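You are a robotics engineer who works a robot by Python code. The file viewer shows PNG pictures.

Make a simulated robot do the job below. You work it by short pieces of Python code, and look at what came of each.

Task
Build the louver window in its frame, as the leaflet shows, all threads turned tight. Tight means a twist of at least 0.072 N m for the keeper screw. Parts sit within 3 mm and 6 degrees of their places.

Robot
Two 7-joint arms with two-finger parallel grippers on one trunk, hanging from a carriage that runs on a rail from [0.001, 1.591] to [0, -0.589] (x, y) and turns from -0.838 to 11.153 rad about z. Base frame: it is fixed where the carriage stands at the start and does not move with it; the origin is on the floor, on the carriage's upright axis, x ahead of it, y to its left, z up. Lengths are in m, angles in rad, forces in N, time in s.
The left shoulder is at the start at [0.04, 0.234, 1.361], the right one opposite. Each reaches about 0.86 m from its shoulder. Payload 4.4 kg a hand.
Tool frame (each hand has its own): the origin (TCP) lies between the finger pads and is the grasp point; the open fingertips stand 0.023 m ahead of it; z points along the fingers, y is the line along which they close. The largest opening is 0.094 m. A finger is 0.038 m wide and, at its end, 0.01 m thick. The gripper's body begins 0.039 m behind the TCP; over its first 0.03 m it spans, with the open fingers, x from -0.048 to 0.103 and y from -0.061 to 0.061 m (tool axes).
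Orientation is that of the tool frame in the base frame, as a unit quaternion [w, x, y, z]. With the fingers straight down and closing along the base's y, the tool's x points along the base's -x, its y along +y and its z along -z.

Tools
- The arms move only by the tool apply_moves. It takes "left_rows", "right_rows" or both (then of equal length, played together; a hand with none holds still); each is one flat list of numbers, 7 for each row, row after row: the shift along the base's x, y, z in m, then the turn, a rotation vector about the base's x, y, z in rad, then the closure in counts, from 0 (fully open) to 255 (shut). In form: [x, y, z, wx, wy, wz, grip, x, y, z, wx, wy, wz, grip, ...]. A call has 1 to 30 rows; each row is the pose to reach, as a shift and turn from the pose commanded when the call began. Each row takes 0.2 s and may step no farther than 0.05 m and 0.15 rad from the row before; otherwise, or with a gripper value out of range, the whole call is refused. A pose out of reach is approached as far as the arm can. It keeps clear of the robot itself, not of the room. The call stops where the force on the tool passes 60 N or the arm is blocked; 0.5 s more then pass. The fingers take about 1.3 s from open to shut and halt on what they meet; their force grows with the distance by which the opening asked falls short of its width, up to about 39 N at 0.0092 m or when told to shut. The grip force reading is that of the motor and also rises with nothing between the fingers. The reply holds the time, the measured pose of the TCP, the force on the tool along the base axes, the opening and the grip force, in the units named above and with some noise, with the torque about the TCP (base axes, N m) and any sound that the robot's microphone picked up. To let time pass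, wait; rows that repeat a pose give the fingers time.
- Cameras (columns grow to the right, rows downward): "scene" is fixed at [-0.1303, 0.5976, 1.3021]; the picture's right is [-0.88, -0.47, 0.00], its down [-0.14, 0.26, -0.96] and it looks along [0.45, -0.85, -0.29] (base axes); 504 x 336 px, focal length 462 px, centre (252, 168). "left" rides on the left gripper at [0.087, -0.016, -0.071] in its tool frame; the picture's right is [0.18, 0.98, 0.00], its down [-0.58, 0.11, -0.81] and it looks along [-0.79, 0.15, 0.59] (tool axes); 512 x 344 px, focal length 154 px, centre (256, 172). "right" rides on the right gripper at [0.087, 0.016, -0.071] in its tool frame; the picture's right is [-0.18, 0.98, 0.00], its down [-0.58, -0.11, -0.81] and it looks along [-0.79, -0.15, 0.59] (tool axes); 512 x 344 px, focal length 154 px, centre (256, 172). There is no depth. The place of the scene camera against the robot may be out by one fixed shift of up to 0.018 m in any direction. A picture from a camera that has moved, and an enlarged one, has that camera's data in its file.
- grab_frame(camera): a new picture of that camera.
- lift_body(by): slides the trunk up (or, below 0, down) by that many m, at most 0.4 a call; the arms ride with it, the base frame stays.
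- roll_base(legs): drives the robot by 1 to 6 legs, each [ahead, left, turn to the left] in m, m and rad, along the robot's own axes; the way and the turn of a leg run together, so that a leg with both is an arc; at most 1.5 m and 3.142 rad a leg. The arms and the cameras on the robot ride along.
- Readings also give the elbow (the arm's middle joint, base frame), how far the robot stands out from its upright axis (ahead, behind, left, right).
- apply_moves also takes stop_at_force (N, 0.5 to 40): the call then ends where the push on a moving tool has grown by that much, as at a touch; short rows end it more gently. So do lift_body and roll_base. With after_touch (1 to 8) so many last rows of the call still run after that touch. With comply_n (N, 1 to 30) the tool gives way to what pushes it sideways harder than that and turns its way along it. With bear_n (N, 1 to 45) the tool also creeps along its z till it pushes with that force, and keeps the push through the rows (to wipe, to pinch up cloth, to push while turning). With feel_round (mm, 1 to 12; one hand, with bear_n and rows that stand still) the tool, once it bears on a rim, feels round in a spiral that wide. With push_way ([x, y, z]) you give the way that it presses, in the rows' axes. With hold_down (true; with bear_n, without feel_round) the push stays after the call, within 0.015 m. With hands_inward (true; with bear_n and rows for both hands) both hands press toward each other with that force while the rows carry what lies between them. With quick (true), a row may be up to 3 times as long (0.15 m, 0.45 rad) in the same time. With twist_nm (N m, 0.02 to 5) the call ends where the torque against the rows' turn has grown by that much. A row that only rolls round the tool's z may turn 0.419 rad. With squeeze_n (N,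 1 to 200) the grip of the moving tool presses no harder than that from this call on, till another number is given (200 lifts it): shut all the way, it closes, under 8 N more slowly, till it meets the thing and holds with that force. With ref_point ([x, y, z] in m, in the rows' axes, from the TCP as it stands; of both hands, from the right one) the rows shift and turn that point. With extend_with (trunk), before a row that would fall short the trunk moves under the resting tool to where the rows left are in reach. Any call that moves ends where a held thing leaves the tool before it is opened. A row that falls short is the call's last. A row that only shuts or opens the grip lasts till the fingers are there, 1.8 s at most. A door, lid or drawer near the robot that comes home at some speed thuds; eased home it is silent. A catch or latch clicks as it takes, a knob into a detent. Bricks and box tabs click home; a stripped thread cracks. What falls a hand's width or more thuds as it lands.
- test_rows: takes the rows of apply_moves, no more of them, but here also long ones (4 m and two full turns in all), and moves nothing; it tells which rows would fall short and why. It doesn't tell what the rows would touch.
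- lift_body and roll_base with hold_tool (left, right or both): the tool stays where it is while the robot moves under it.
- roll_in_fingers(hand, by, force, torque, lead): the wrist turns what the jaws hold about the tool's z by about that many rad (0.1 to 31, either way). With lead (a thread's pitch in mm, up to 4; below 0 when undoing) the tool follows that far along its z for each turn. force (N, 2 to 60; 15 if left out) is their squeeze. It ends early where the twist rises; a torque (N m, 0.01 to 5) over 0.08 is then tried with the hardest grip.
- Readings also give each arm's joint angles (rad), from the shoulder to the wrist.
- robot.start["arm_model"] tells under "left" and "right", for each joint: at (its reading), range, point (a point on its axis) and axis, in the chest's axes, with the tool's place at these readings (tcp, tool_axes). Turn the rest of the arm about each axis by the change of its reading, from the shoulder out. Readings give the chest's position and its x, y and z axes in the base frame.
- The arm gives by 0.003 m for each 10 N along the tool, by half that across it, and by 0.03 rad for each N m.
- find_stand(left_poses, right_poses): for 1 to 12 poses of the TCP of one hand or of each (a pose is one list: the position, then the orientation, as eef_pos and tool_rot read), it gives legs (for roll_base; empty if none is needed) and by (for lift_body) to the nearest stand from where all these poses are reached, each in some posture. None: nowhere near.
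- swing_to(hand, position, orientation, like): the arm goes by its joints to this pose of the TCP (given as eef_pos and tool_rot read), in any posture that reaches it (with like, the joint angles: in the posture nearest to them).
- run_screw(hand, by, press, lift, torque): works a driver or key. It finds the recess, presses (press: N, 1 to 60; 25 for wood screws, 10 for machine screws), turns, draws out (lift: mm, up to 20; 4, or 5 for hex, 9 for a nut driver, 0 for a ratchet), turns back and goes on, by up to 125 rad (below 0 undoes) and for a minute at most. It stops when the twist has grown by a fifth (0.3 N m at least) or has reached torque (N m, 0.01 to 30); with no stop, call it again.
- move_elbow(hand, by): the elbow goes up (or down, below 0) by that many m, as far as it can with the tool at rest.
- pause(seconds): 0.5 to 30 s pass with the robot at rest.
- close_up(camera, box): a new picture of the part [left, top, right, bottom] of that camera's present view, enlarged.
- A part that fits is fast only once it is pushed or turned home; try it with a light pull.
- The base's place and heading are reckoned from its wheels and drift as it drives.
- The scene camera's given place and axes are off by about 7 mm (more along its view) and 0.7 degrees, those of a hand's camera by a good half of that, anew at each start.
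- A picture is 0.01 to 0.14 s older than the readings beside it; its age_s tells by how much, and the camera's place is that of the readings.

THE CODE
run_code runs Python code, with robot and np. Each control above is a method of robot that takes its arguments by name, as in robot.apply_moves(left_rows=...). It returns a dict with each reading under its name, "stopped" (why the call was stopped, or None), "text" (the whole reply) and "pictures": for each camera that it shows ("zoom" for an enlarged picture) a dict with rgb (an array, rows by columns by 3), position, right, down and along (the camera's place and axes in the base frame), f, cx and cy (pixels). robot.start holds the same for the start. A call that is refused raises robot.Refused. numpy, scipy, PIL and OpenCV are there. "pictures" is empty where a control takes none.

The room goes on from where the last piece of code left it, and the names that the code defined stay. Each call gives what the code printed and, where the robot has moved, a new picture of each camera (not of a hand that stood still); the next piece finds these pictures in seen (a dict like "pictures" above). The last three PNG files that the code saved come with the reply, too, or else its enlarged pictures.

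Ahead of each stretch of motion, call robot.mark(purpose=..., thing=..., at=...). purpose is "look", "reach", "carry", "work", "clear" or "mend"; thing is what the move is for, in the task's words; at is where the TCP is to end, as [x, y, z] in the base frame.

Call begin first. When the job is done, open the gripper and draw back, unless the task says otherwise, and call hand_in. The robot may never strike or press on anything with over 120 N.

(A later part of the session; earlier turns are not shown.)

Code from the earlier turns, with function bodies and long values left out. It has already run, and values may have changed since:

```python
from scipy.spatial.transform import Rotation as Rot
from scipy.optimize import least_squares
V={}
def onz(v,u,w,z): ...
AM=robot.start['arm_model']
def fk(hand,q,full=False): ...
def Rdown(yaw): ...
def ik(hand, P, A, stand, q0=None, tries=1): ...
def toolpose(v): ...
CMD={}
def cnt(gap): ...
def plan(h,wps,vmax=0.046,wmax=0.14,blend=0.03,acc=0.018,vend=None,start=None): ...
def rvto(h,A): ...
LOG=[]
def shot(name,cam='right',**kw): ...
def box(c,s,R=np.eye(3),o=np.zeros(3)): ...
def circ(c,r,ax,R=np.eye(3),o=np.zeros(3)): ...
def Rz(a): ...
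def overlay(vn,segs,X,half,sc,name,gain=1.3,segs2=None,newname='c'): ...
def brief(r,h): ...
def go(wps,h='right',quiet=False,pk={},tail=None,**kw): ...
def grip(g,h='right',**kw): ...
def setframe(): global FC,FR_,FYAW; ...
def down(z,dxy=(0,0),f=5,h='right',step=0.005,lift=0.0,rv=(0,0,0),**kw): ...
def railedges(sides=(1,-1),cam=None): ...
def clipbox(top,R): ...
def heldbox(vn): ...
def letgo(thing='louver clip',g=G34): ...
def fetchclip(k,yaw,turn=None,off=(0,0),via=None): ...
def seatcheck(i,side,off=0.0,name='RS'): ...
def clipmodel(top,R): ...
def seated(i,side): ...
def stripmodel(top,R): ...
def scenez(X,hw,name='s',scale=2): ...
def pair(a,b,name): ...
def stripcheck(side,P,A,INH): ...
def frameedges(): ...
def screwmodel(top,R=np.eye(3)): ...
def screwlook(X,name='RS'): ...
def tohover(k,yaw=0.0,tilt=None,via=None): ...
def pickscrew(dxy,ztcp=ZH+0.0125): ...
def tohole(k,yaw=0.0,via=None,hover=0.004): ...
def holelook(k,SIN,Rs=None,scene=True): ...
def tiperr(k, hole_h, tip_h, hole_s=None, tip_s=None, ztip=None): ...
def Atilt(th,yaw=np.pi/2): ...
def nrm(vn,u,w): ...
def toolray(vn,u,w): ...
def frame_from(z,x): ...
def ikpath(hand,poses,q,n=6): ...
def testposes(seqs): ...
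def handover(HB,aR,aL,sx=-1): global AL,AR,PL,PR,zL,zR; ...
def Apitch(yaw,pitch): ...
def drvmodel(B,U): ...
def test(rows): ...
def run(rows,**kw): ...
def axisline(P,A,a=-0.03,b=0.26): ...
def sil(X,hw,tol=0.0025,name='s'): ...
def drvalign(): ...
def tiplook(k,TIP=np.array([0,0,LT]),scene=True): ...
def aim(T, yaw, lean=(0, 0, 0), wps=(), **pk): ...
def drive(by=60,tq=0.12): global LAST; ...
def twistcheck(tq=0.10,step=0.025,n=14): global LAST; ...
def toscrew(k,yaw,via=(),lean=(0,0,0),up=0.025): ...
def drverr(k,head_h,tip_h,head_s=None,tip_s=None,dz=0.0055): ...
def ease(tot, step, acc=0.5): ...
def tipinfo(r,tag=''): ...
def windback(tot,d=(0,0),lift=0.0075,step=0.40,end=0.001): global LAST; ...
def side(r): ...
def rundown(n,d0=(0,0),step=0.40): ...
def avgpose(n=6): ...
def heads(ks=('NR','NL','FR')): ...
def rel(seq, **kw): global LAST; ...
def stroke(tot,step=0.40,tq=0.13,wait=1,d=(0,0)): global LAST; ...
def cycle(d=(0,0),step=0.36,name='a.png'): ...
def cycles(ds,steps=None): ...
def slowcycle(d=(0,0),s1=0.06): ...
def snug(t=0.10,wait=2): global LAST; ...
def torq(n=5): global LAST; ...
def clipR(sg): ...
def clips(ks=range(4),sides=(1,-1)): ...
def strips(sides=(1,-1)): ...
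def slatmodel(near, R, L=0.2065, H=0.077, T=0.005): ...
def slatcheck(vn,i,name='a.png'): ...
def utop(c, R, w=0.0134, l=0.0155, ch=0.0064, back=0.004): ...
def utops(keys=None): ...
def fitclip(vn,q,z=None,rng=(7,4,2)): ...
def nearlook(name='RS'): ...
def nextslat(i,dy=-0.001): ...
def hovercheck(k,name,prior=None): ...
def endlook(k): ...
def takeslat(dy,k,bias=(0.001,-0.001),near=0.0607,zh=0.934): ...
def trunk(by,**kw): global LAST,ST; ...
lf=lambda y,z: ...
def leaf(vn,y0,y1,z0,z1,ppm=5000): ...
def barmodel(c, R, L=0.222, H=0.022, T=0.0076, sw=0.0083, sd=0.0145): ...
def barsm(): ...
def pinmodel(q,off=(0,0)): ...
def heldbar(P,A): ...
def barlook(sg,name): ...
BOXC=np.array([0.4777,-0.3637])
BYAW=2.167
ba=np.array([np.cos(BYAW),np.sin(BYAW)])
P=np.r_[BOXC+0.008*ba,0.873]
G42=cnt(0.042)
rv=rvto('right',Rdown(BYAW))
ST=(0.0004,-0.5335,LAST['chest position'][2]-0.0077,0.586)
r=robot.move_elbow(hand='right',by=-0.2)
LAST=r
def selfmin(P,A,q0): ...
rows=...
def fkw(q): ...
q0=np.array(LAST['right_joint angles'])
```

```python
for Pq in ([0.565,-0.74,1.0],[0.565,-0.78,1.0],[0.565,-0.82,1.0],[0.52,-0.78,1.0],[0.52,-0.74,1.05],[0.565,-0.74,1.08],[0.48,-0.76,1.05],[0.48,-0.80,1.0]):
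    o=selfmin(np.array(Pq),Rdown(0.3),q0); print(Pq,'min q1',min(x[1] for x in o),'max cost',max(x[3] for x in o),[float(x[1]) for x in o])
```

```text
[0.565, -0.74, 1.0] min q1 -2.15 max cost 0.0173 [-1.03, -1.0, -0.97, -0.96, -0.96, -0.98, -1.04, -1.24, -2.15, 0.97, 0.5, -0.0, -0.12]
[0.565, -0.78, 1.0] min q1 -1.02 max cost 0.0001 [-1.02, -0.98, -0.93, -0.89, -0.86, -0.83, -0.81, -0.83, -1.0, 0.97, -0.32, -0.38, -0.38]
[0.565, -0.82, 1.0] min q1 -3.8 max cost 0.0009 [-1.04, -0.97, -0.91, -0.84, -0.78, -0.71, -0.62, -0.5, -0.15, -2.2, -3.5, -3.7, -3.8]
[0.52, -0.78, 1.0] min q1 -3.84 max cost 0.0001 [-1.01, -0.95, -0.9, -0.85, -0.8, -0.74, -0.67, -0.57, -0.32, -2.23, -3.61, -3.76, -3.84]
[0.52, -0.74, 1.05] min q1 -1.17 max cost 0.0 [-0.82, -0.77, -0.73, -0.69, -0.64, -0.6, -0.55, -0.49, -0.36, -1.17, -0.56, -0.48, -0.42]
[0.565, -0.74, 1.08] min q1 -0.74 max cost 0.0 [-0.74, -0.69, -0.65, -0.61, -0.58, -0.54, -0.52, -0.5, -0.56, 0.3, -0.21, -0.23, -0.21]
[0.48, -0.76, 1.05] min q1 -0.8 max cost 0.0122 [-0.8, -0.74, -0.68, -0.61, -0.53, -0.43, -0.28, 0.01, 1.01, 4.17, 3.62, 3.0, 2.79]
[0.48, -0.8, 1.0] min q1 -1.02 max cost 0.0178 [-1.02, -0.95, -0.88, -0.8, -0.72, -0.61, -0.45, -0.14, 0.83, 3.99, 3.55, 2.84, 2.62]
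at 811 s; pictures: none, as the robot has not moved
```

```python
r=go([(np.array([0.56,-0.80,1.05]),rvto('right',Rdown(0.5)),G42)],pk=dict(vmax=0.04,acc=0.014))
r=robot.move_elbow(hand='right',by=-0.25); LAST=r; brief(r,'right')
rv=rvto('right',Rdown(BYAW))
rows=plan('right',[(np.array([0.50,-0.60,1.03]),rv*0.5,G42),(P+[0,-0.01,0.085],rv,None),(P+[0,0,0.045],None,None)],blend=[0.08,0.03],vmax=0.045,wmax=0.14,acc=0.012,vend=0.008)
print(len(rows),test({'right':rows}))
```

```text
R t=813.3 pos [ 0.5596 -0.7999  1.0489] yaw 0.5055 tilt [-0.0005  0.0019] err [-0.4  0.1 -1.1] F [0.2, 0.2, -0.4] T [0.04, 0.01, 0.0] gap 0.0427 gf 0.1 elbow [ 0.45 -0.91  1.5 ] q [-0.63  2.1  -0.36  1.98  1.71 -0.47  0.48] chest z 1.3706
R t=816.8 pos [ 0.5602 -0.8005  1.0497] yaw 0.5055 tilt [-0.001   0.0039] err [ 0.2 -0.5 -0.3] F [0.0, -0.3, 0.1] T [-0.02, -0.03, -0.01] gap 0.0427 gf 0.0 elbow [ 0.37 -1.02  1.37] q [ 0.72  1.67 -1.22  2.    1.43 -1.09  0.46] chest z 1.351
   > right hand out of reach, approached as far as the arm can: row 1
17 True
at 817 s; pictures: scene, right
```

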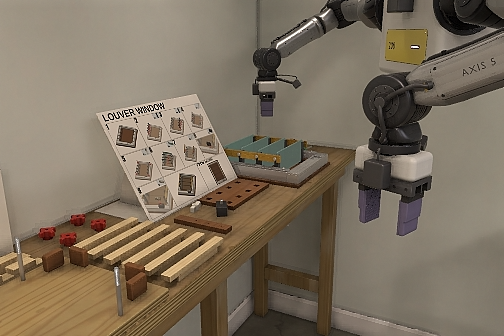

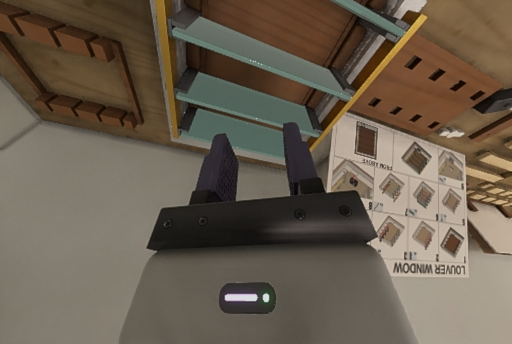

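```python
v=shot('R43'); v['im'].resize((1536,774)).save('b.png')
r=run({'right':rows})
v=shot('R42'); 
def boxmodel(c,yaw): return box([0,0,0.0125],[0.0485,0.0274,0.025],Rz(yaw),np.array(c,float))+circ([0,0,0.0365],0.004,2,Rz(yaw),np.array(c,float))
overlay('R42',boxmodel(np.r_[BOXC,0.8405],BYAW),np.r_[BOXC,0.85],(400,260),1.6,'a.png',1.6,newname='ca')
```

```text
R43 tool [ 0.5606 -0.8013  1.0486] yaw 0.5038 tilt [-0.0022  0.0012] err [ 0.6 -1.3 -1.4]
R t=820.7 pos [ 0.4734 -0.3588  0.9195] yaw 2.1678 tilt [0. 0.] err [ 0.2 -1.7  1.5] F [-0.3, -0.4, 0.1] T [-0.03, 0.0, -0.01] gap 0.0427 gf 0.1 elbow [ 0.48 -0.68  1.15] q [ 0.92  0.49 -1.41  1.57  1.   -1.42 -0.51] chest z 1.3535
R42 tool [ 0.4727 -0.3579  0.9191] yaw 2.1683 tilt [0.0002 0.0006] err [-0.5 -0.8  1.1]
at 821 s; pictures: scene, right, b.png, a.png
```

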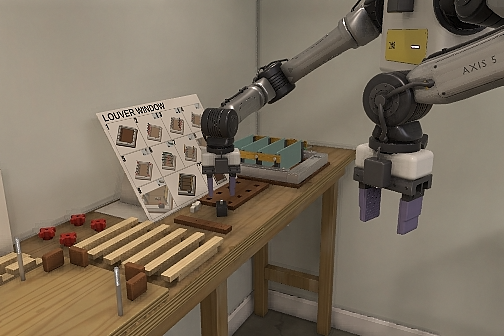

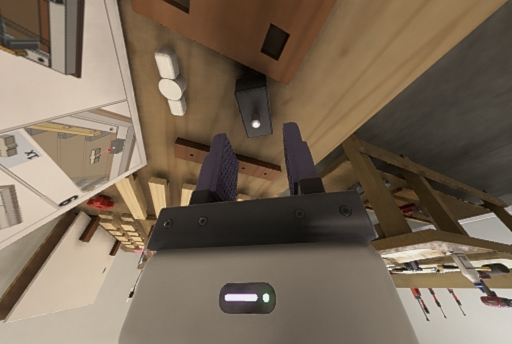

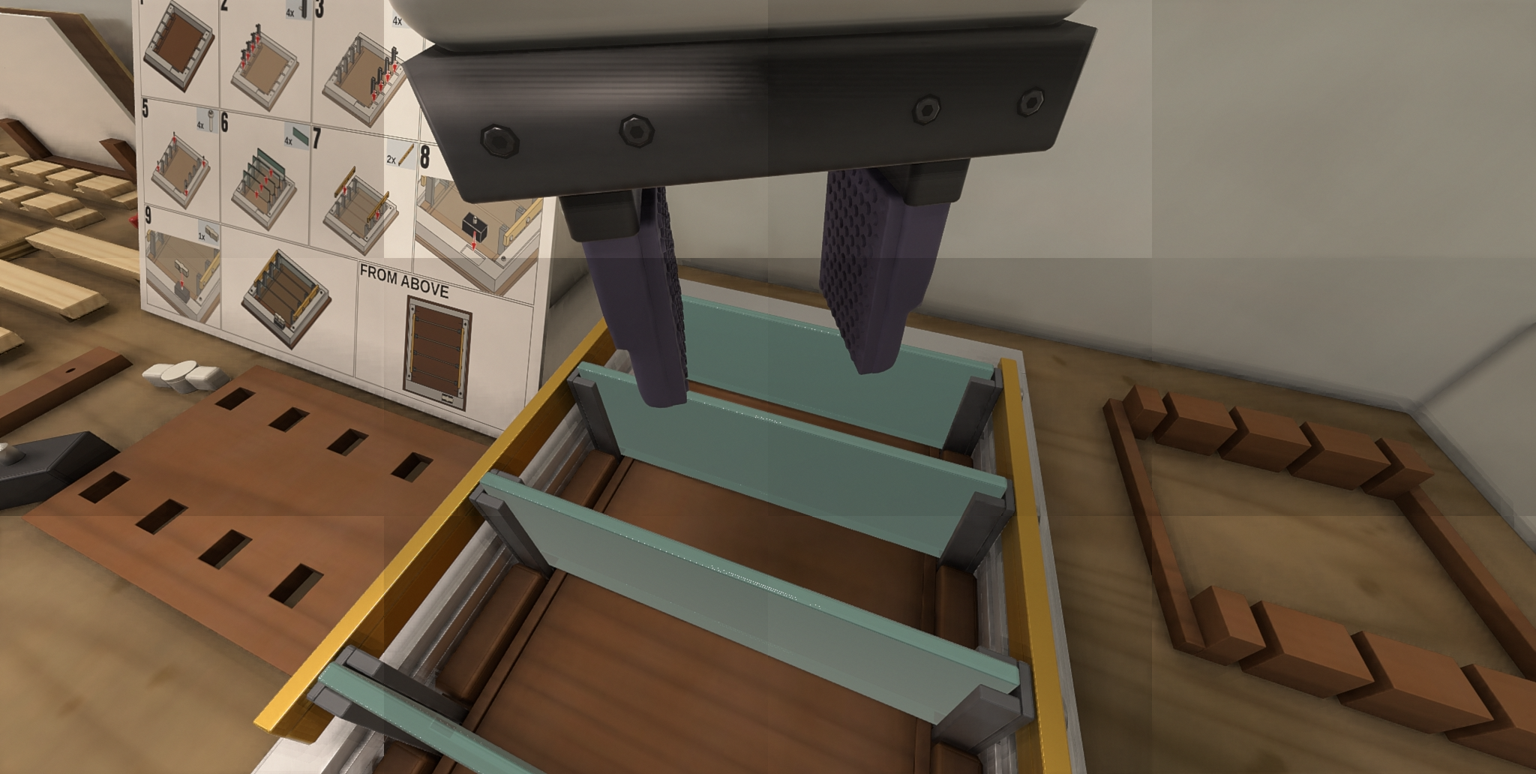

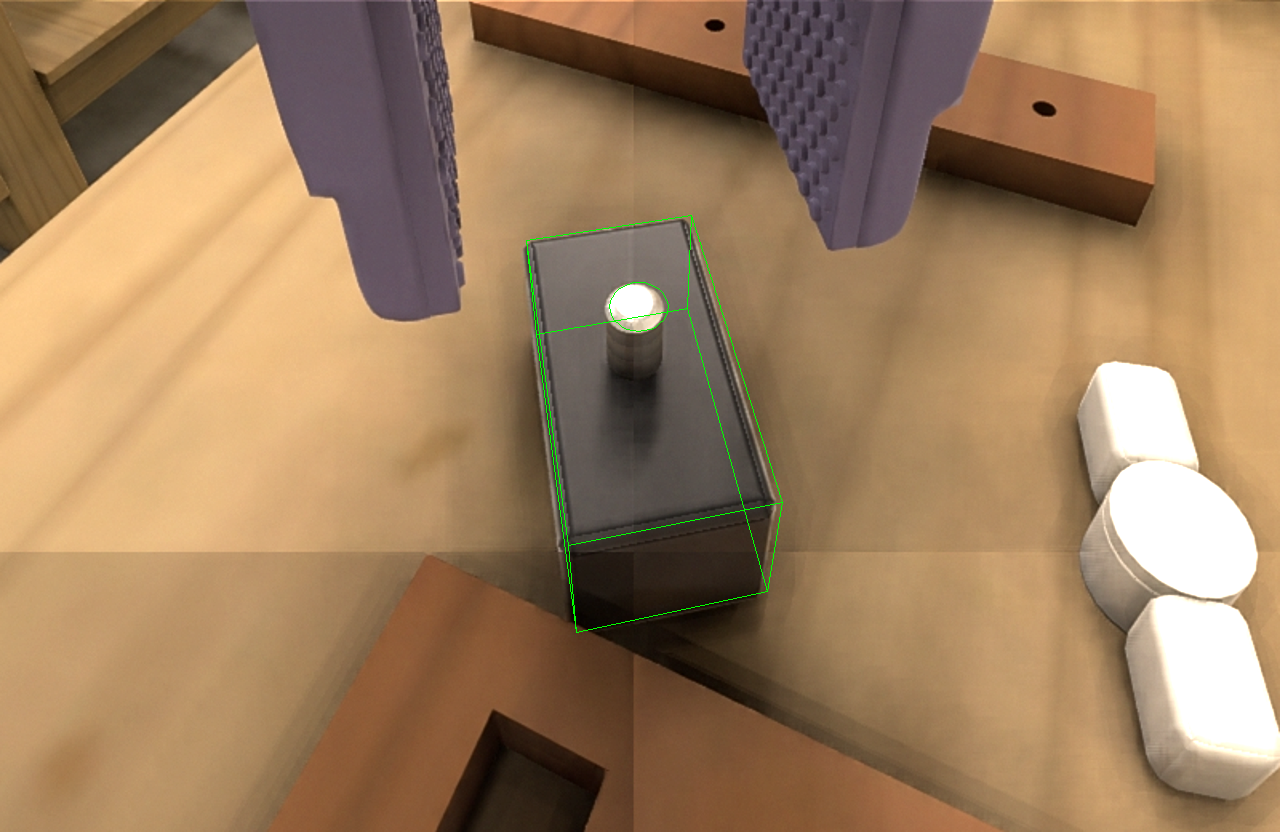

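```python
hub=onz('ca',1176,531,0.856); w1=onz('ca',1133,364,0.855); w2=onz('ca',1225,778,0.855); print('knob',hub,w1,w2,'len',np.linalg.norm(w1-w2),'yaw',np.arctan2(*(w1-w2)[1::-1]))
print('hub d',np.linalg.norm(onz('ca',1099,520,0.856)-onz('ca',1255,545,0.856)),'wing t',np.linalg.norm(onz('ca',1098,372,0.855)-onz('ca',1168,372,0.855)))
Pv,Av=toolpose(V['R42']); st=onz('ca',635,306,0.877); print('stud',st,Av.T@(st-Pv))
G37=cnt(0.037)
p=CMD['right'][0]; tgt=np.r_[st[:2]+0.010*ba,0]-np.r_[Pv[:2],0]; print(tgt)
r=go([(p+tgt+[0,0,-0.02],np.array([0,0,-0.008]),G37),(p+tgt+[0,0,-0.046],None,None)],pk=dict(blend=0.01,vmax=0.025,acc=0.01,vend=0.005),stop_at_force=6)
if not r['stopped']: r=grip(255,squeeze_n=200)
v=shot('R44',cols=[1,2]); P_,A_=toolpose(v)
BOXX=0.010; BOXZ=P_[2]-0.8405
def heldbox(P,A): return box([BOXX,0,BOXZ-0.0125],[0.049,0.028,0.025],A,P)
overlay('R44',heldbox(P_,A_),(540,580),(250,250),2,'a.png',1.8,newname='ca')
```

```text
knob [ 0.5514 -0.3543  0.856 ] [ 0.5459 -0.3287  0.855 ] [ 0.5564 -0.381   0.855 ] len 0.05338420372259651 yaw 1.7699120490739069
hub d 0.019553501784012505 wing t 0.010720709489030722
stud [ 0.4772 -0.3639  0.877 ] [ 0.0075 -0.0003  0.0421]
[-0.0012  0.0023  0.    ]
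R t=822.9 pos [ 0.4706 -0.3552  0.8717] yaw 2.1606 tilt [-0.0009 -0.0018] err [-1.4 -0.4 -0.3] F [-0.1, -0.3, -0.5] T [0.01, 0.01, -0.01] gap 0.0376 gf 0.0 elbow [ 0.46 -0.67  1.13] q [ 0.86  0.44 -1.43  1.45  0.96 -1.33 -0.54] chest z 1.3535
R t=823.9 pos [ 0.4706 -0.3552  0.8716] yaw 2.1606 tilt [-0.0009 -0.0018] err [-1.4 -0.4 -0.4] F [0.3, -1.0, -0.3] T [-0.07, -0.02, 0.01] gap 0.0272 gf 38.7 elbow [ 0.46 -0.67  1.13] q [ 0.86  0.44 -1.43  1.45  0.96 -1.33 -0.54] chest z 1.3535
   > left_mean force: [-0.02, 0.09, 0.09]
   > right_mean force: [-0.02, 0.35, 0.4]
R44 tool [ 0.4727 -0.356   0.8716] yaw 2.1599 tilt [-0.0007 -0.0002] err [ 0.6 -1.3 -0.4]
at 824 s; pictures: scene, right, a.png
```

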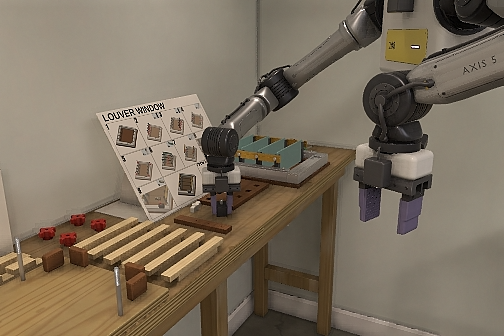

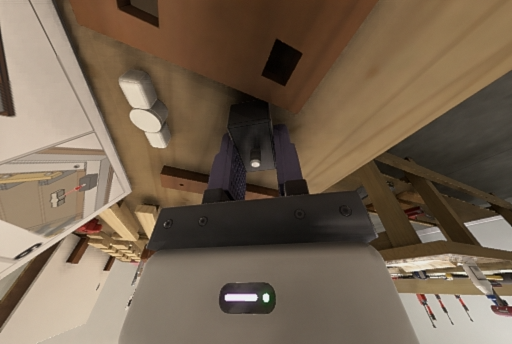

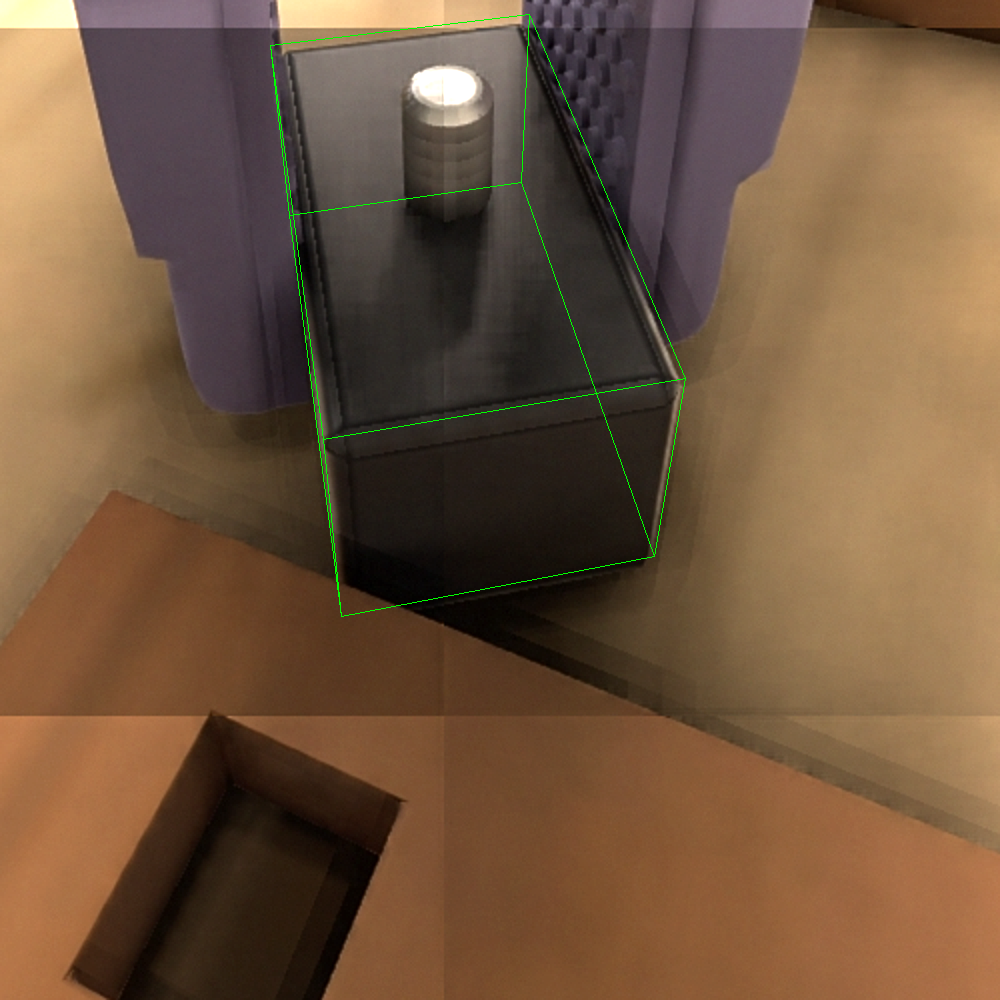

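```python
BOXX=0.011; POCK=np.array([0.3985,-0.8537,0.8816])
p=CMD['right'][0]; H=POCK+[0.0003,BOXX-0.001,0.006+BOXZ]; rv=rvto('right',Rdown(np.pi/2+FYAW))
robot.mark(purpose='carry',thing='operator box',at=[H[0],H[1],0.908])
r=go([(p+[0,0,0.03],None,None),(p+[-0.02,-0.04,0.075],rv*0.15,None),(np.array([0.40,-0.60,0.95]),rv,None),(H+[0,0,0.028],None,None),(H,None,None)],pk=dict(blend=[0.012,0.03,0.08,0.018],vmax=0.042,wmax=0.12,acc=0.006,vend=0.005))
def heldbox(P,A): return box([BOXX,0,BOXZ-0.0125],[0.0495,0.0275,0.025],A,P)
def pockmodel(c): return box([0,0,-0.0024],[0.0295,0.0522,0.0048],FR_,np.array(c))
def boxlook(name):
    v=shot(name,cols=[1,2]); P_,A_=toolpose(v)
    overlay(name,pockmodel(POCK),(530,630),(170,150),3,'a.png',1.4,segs2=heldbox(P_,A_),newname='ca')
    scenez(POCK+[0,0,0.008],14,'sg',2); overlay('sg',[],(504,336),(500,330),1,'b.png',1.3,newname='cb')
boxlook('R45')
```

```text
R t=828.3 pos [ 0.3985 -0.8441  0.9184] yaw 1.5680 tilt [0. 0.] err [-0.3 -0.4 -0.3] F [0.8, 0.3, -0.9] T [0.01, 0.02, 0.0] gap 0.0271 gf 38.7 elbow [ 0.37 -1.02  1.35] q [ 0.33  1.66 -1.49  2.17  0.74 -0.64 -0.03] chest z 1.3521
R45 tool [ 0.3999 -0.8446  0.9175] yaw 1.5695 tilt [-0.001  -0.0003] err [ 1.1 -0.9 -1.2]
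at 828 s; pictures: scene, right, a.png, b.png
```

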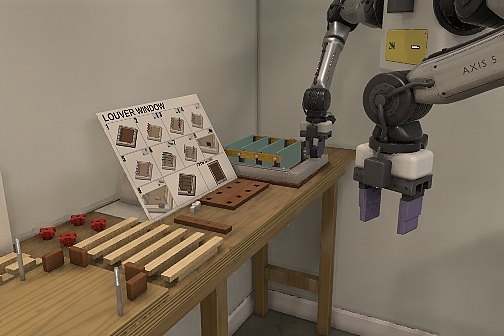

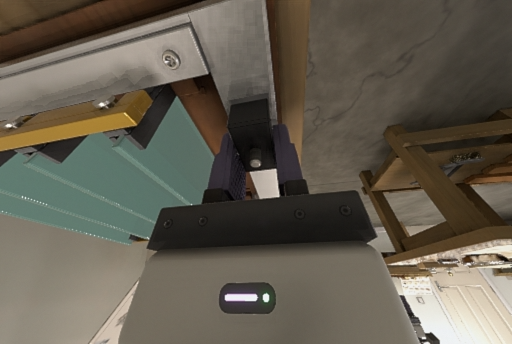

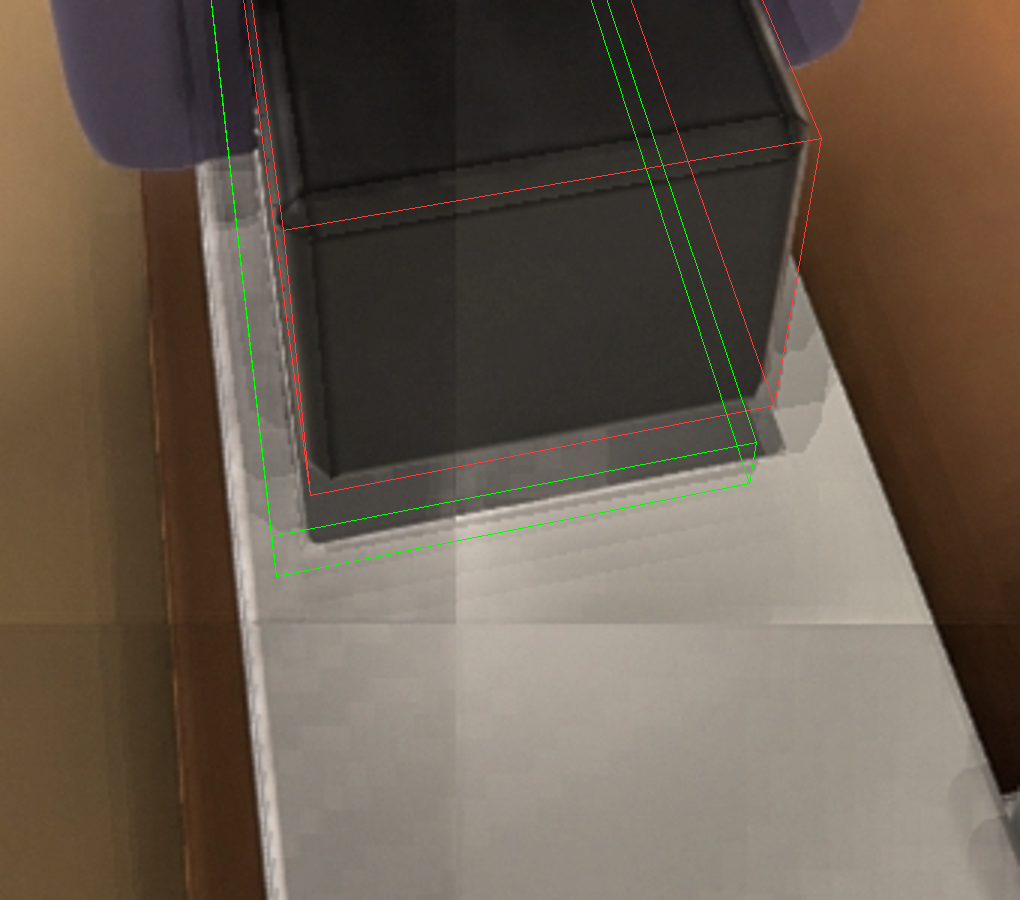

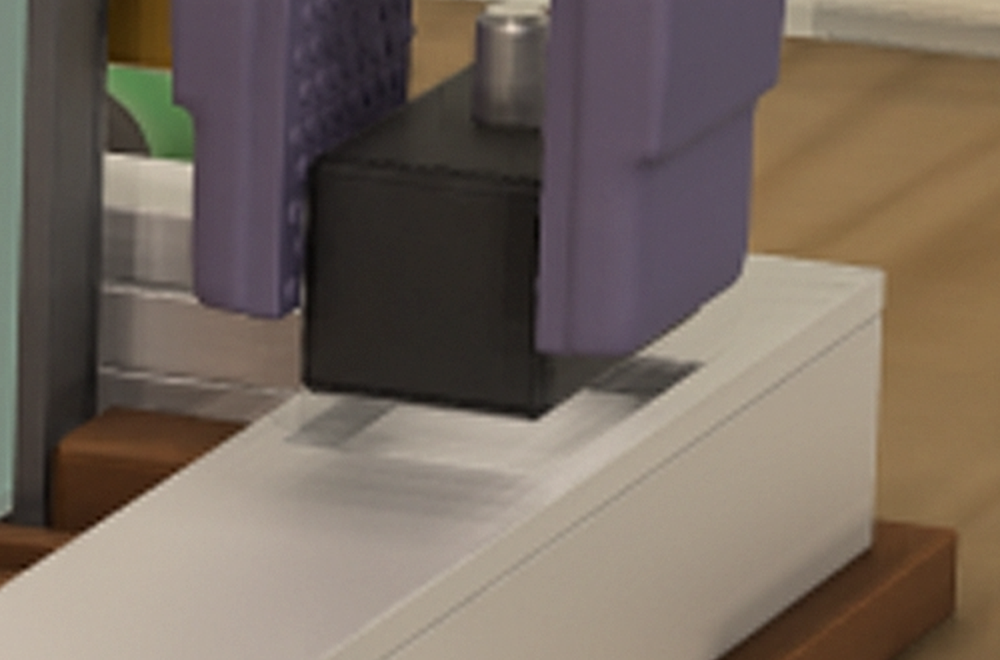

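```python
P_,A_=toolpose(V['R45']); zb=P_[2]-BOXZ
p1,p2=onz('ca',309,545,0.8816),onz('ca',787,450,0.8816); b1,b2=onz('ca',306,486,zb),onz('ca',770,397,zb)
print(p1,p2,np.linalg.norm(p2-p1),np.arctan2(*(p2-p1)[1::-1])); print(b1,b2,np.linalg.norm(b2-b1),np.arctan2(*(b2-b1)[1::-1])); print('pocket - box',((p1+p2-b1-b2)/2*1000).round(2), A_.T@((b1+b2)/2-P_))
print('scene: pocket corner',onz('cb',284,441,0.8816),'box far corners',onz('cb',304,392,zb),onz('cb',538,421,zb))
```

```text
[ 0.3858 -0.8807  0.8816] [ 0.4148 -0.8807  0.8816] 0.02906113398733266 0.0007056977761084217
[ 0.386  -0.8798  0.8864] [ 0.4136 -0.8798  0.8864] 0.027607213774221963 -0.0012980437006857146
pocket - box [ 0.52 -0.91 -4.78] [0.0352 0.0001 0.0312]
scene: pocket corner [ 0.4132 -0.8289  0.8816] box far corners [ 0.4123 -0.8318  0.8864] [ 0.3863 -0.8322  0.8864]
at 828 s; pictures: none, as the robot has not moved
```

```python
r=down(0.904,(0.0005,0.0003),f=6,step=0.003)
boxlook('R46')
```

```text
R t=830.1 pos [ 0.3987 -0.8429  0.9088] yaw 1.5680 tilt [0. 0.] err [-0.6  0.5 -0. ] F [-0.6, 0.7, 0.2] T [0.0, 0.0, 0.0] gap 0.0271 gf 39.1 elbow [ 0.37 -1.02  1.35] q [ 0.32  1.64 -1.49  2.14  0.72 -0.64 -0.02] chest z 1.352
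   > heard: snap
   > stopped in row 6 (right hand): the force on the tool changed by as much as was asked; the commanded pose now lies on the row's line, as far along as the tool got
R46 tool [ 0.3996 -0.8439  0.909 ] yaw 1.5691 tilt [0.0013 0.001 ] err [ 0.3 -0.5  0.2]
at 830 s; pictures: scene, right, a.png, b.png
```

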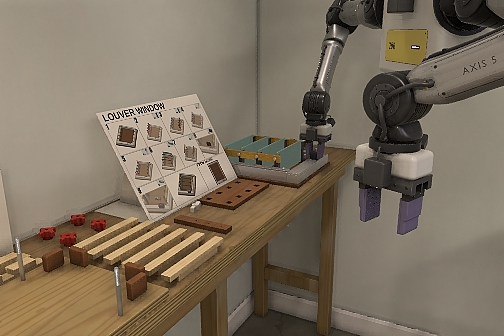

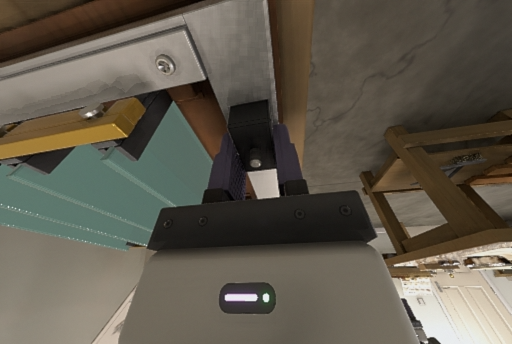

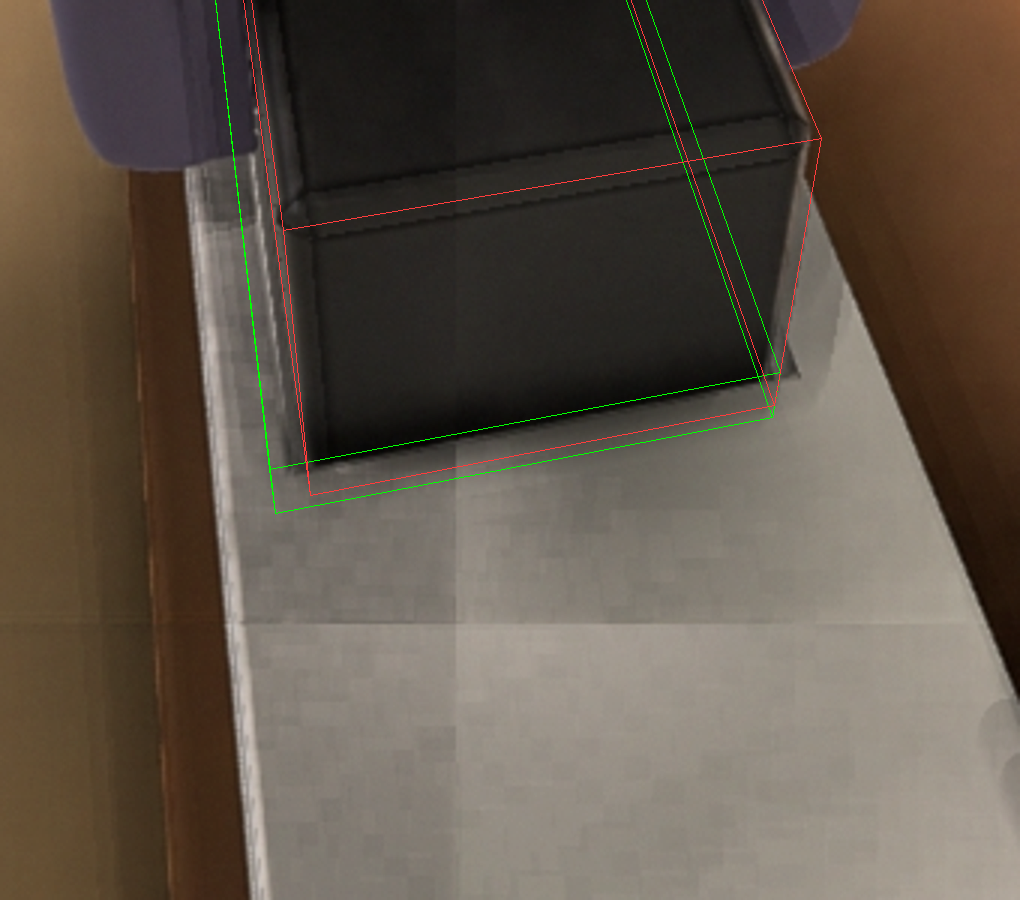

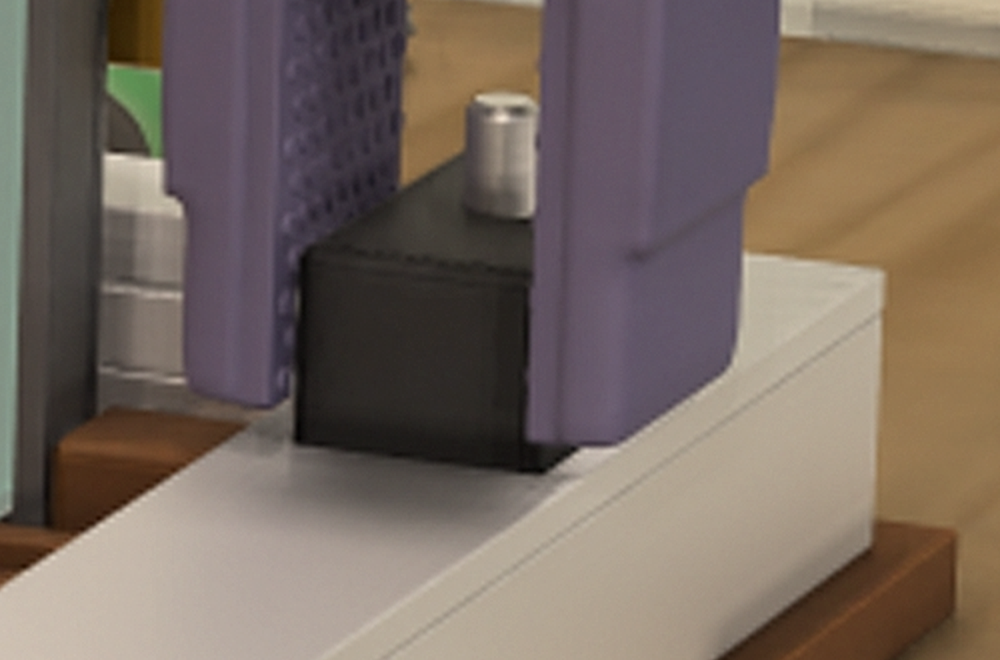

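```python
robot.mark(purpose='work',thing='operator box',at=[0.399,-0.843,0.911])
r=run({'right':np.array([[0,0,0.001*i,0,0,0,255] for i in range(1,5)])},stop_at_force=4)
boxlook('R47')
```

```text
R t=831.3 pos [ 0.3987 -0.8429  0.9088] yaw 1.5680 tilt [0. 0.] err [-0.6  0.5 -0. ] F [-0.5, -1.1, -0.2] T [-0.01, 0.01, 0.06] gap 0.0271 gf 38.7 elbow [ 0.37 -1.02  1.35] q [ 0.32  1.64 -1.49  2.14  0.72 -0.64 -0.02] chest z 1.3521
   > stopped in row 3 (right hand): the force on the tool changed by as much as was asked; the commanded pose now lies on the row's line, as far along as the tool got
R47 tool [ 0.3996 -0.8439  0.909 ] yaw 1.5690 tilt [0.0013 0.001 ] err [ 0.3 -0.5  0.2]
at 831 s; pictures: scene, a.png, b.png
```

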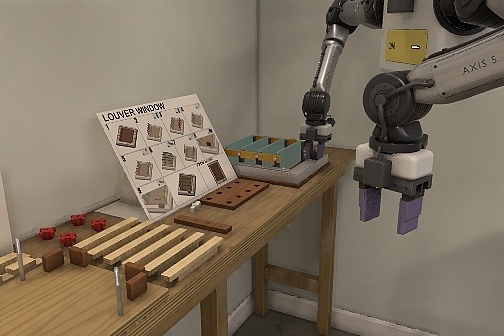

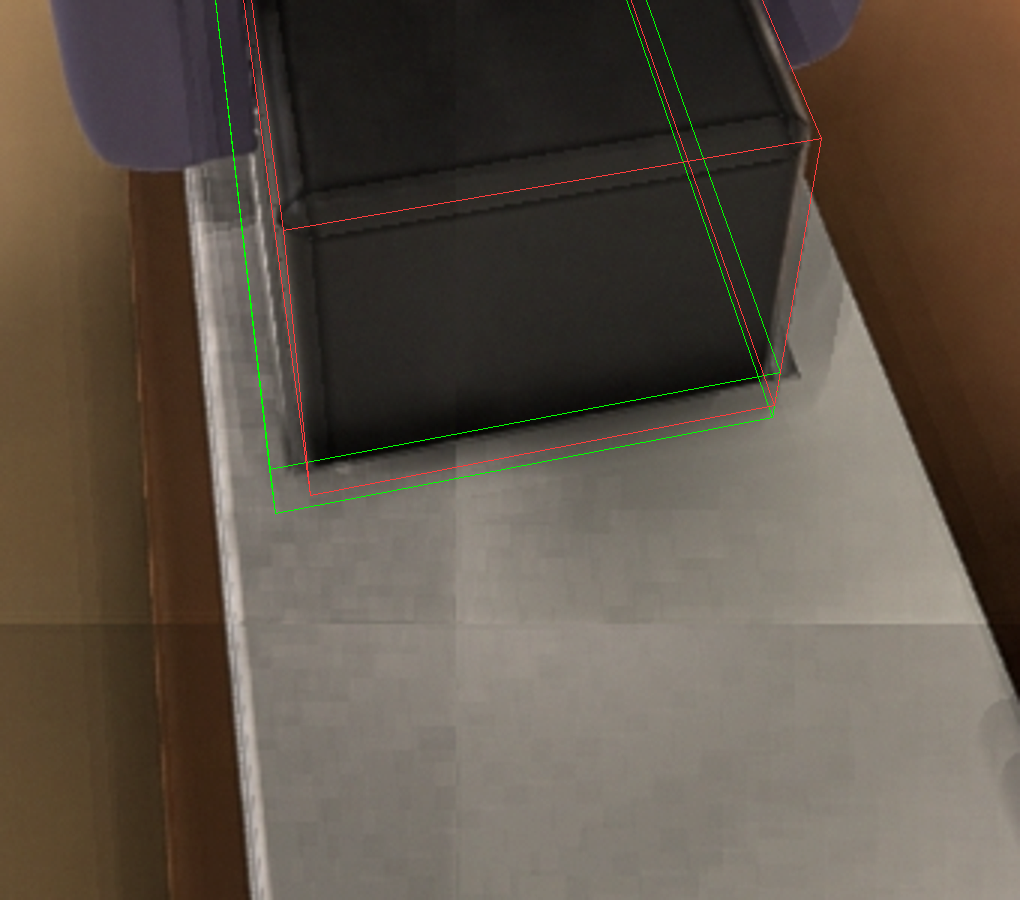

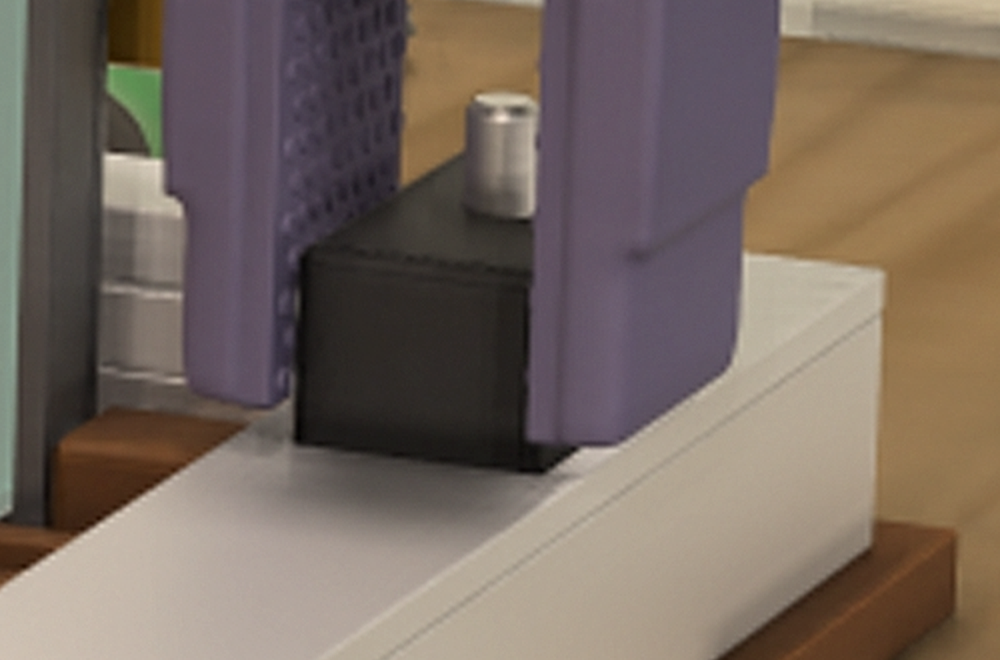

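```python
print([(l['time_s'],x) for l in LOG for x in l['text'].split('\n') if x.startswith('heard')])
r=letgo('operator box',cnt(0.038)); p=CMD['right'][0]
KN=np.array([0.5516,-0.3540]); KYAW=1.77; G26=cnt(0.027)
P=np.r_[KN,0.868]; rv=rvto('right',Rdown(KYAW))
robot.mark(purpose='reach',thing='wing knob',at=list(P))
r=go([(p+[0,0,0.05],None,None),(np.array([0.41,-0.62,0.965]),None,G26),(P+[-0.012,-0.01,0.075],rv,None),(P+[0,0,0.03],None,None)],pk=dict(blend=[0.015,0.08,0.03],vmax=0.045,wmax=0.12,acc=0.012,vend=0.006))
def knobmodel(c,R):
    o=np.array(c,float)
    return circ([0,0,0],0.0095,2,R,o)+circ([0,0,0.0155],0.0095,2,R,o)+box([0.018,0,0.00725],[0.017,0.011,0.0145],R,o)+box([-0.018,0,0.00725],[0.017,0.011,0.0145],R,o)
v=shot('R48'); overlay('R48',knobmodel(np.r_[KN,0.8405],Rz(KYAW)),np.r_[KN,0.85],(300,250),2,'a.png',0.9,newname='ca')
```

```text
[(830.1, 'heard: snap')]
R t=836.1 pos [ 0.5512 -0.3536  0.8974] yaw 1.7706 tilt [-0.0025 -0.0031] err [-0.4  0.4 -0.6] F [0.2, -0.2, -0.4] T [-0.02, 0.04, 0.04] gap 0.0277 gf 0.1 elbow [ 0.47 -0.66  1.14] q [ 0.9   0.44 -1.28  1.28  0.99 -1.38 -0.38] chest z 1.3523
R48 tool [ 0.552  -0.3542  0.8983] yaw 1.7697 tilt [-0.0035 -0.002 ] err [ 0.4 -0.2  0.3]
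at 836 s; pictures: scene, right, a.png
```

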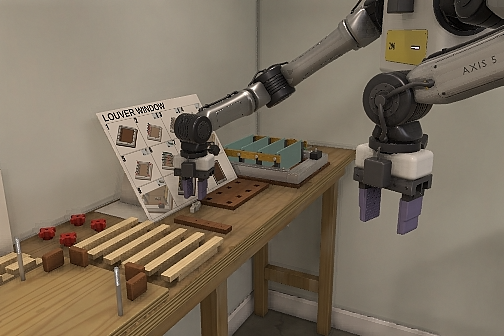

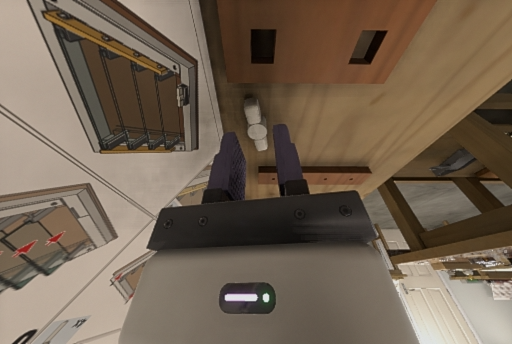

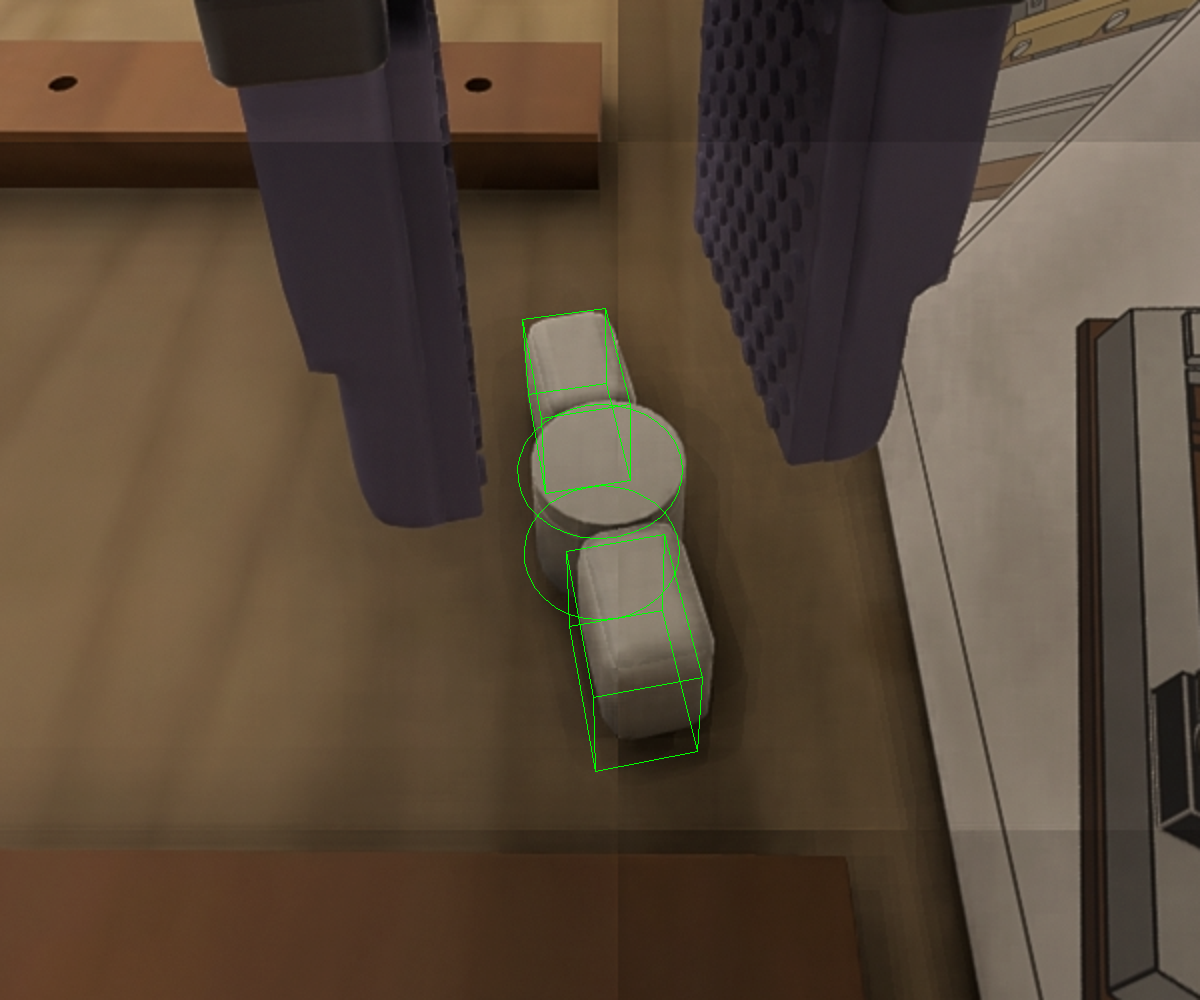

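```python
Pv,Av=toolpose(V['R48']); hub=onz('ca',609,463,0.856); d=(hub-Pv-Av[:,2]*0.012)[:2]; print(hub,d)
p=CMD['right'][0]
r=go([(p+np.r_[d,-0.008],np.array([0,0,0.018]),None),(p+np.r_[d,-0.030],None,None)],pk=dict(blend=0.008,vmax=0.02,acc=0.008,vend=0.005),stop_at_force=5)
if not r['stopped']: r=grip(255,squeeze_n=200)
def knobmodel(c,R):
    o=np.array(c,float)
    return circ([0,0,0],0.0088,2,R,o)+circ([0,0,0.0155],0.0088,2,R,o)+box([0.017,0,0.00725],[0.016,0.0115,0.0145],R,o)+box([-0.017,0,0.00725],[0.016,0.0115,0.0145],R,o)
v=shot('R49',cols=[1,2]); P_,A_=toolpose(v); KZ=P_[2]-0.8405; KX=0.0
def heldknob(P,A): return knobmodel(P+A@[KX,0,KZ],A@np.diag([-1,1,-1.]))
overlay('R49',heldknob(P_,A_),(530,490),(150,170),3,'a.png',1.0,newname='ca')
```

```text
[ 0.5526 -0.3533  0.856 ] [0.0006 0.0009]
R t=837.7 pos [ 0.5509 -0.355   0.8687] yaw 1.7834 tilt [ 0.0003 -0.0028] err [-1.3 -1.9  0.7] F [0.3, 0.7, -0.5] T [0.01, 0.01, 0.02] gap 0.0277 gf 0.1 elbow [ 0.46 -0.65  1.13] q [ 0.87  0.4  -1.28  1.19  0.97 -1.32 -0.43] chest z 1.3523
R t=838.5 pos [ 0.5535 -0.3527  0.8685] yaw 1.7846 tilt [ 0.0003 -0.0028] err [1.3 0.4 0.5] F [-0.3, 0.1, -0.2] T [0.02, 0.0, 0.04] gap 0.017 gf 39.0 elbow [ 0.46 -0.65  1.13] q [ 0.87  0.4  -1.28  1.18  0.97 -1.32 -0.43] chest z 1.3523
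   > left_mean force: [0.27, -0.14, 0.23]
   > right_mean force: [0.09, -0.27, 0.02]
R49 tool [ 0.5537 -0.3518  0.8693] yaw 1.7845 tilt [-0.002  -0.0053] err [1.6 1.3 1.3]
at 839 s; pictures: scene, right, a.png
```

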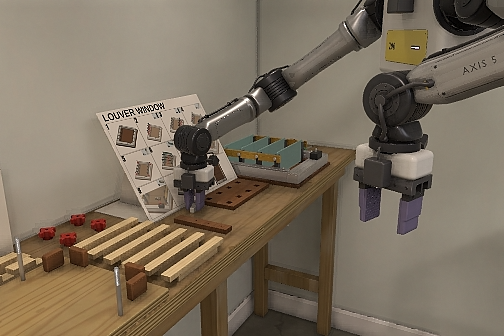

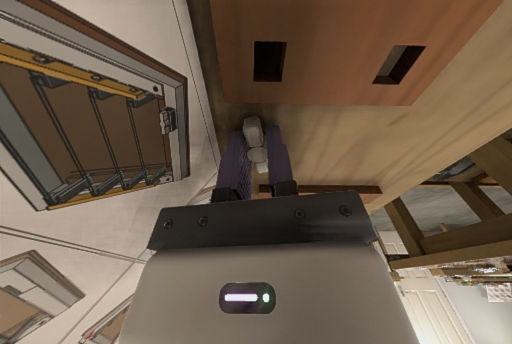

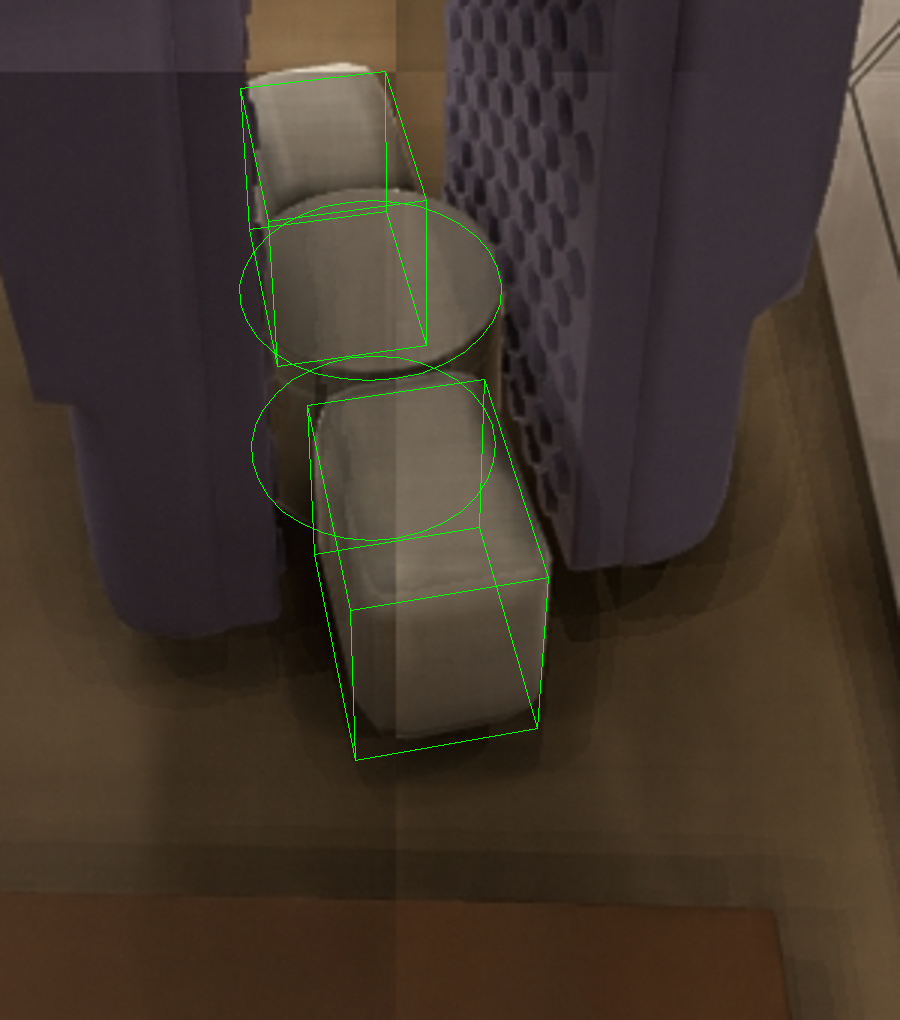

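```python
KX=-0.0004; KZ=0.028; STUD=np.array([0.3993,-0.8539,0.9133])
p=CMD['right'][0]; H=STUD+[0,KX,0.005+KZ]; rv=rvto('right',Rdown(np.pi/2+FYAW))
robot.mark(purpose='carry',thing='wing knob',at=[H[0],H[1],0.930])
r=go([(p+[0,0,0.025],None,None),(p+[-0.03,-0.03,0.085],rv*0.15,None),(np.array([0.405,-0.60,0.975]),rv,None),(H+[0,0,0.028],None,None),(H,None,None)],pk=dict(blend=[0.012,0.03,0.08,0.018],vmax=0.042,wmax=0.12,acc=0.006,vend=0.005))
def knoblook(name):
    v=shot(name,cols=[1,2]); P_,A_=toolpose(v)
    m=box([0,0,-0.0115-0.0125],[0.0275,0.0495,0.025],FR_,STUD)+circ([0,0,0],0.004,2,FR_,STUD)+circ([0,0,-0.0115],0.004,2,FR_,STUD)
    overlay(name,m,(530,560),(150,170),3,'a.png',1.3,segs2=heldknob(P_,A_),newname='ca')
    scenez(STUD,11,'sg',2); overlay('sg',[],(504,336),(500,330),1,'b.png',1.2,newname='cb')
knoblook('R50')
```

```text
R t=843.0 pos [ 0.3976 -0.8542  0.9471] yaw 1.5708 tilt [-0.0014  0.0014] err [-1.7  0.1  0.8] F [0.2, -0.1, -0.8] T [0.02, 0.0, 0.01] gap 0.017 gf 38.9 elbow [ 0.36 -1.02  1.39] q [ 0.28  1.75 -1.44  2.22  0.78 -0.61 -0.06] chest z 1.3519
R50 tool [ 0.3977 -0.8541  0.9459] yaw 1.5696 tilt [-0.0011 -0.0005] err [-1.6  0.2 -0.4]
at 843 s; pictures: scene, right, a.png, b.png
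```

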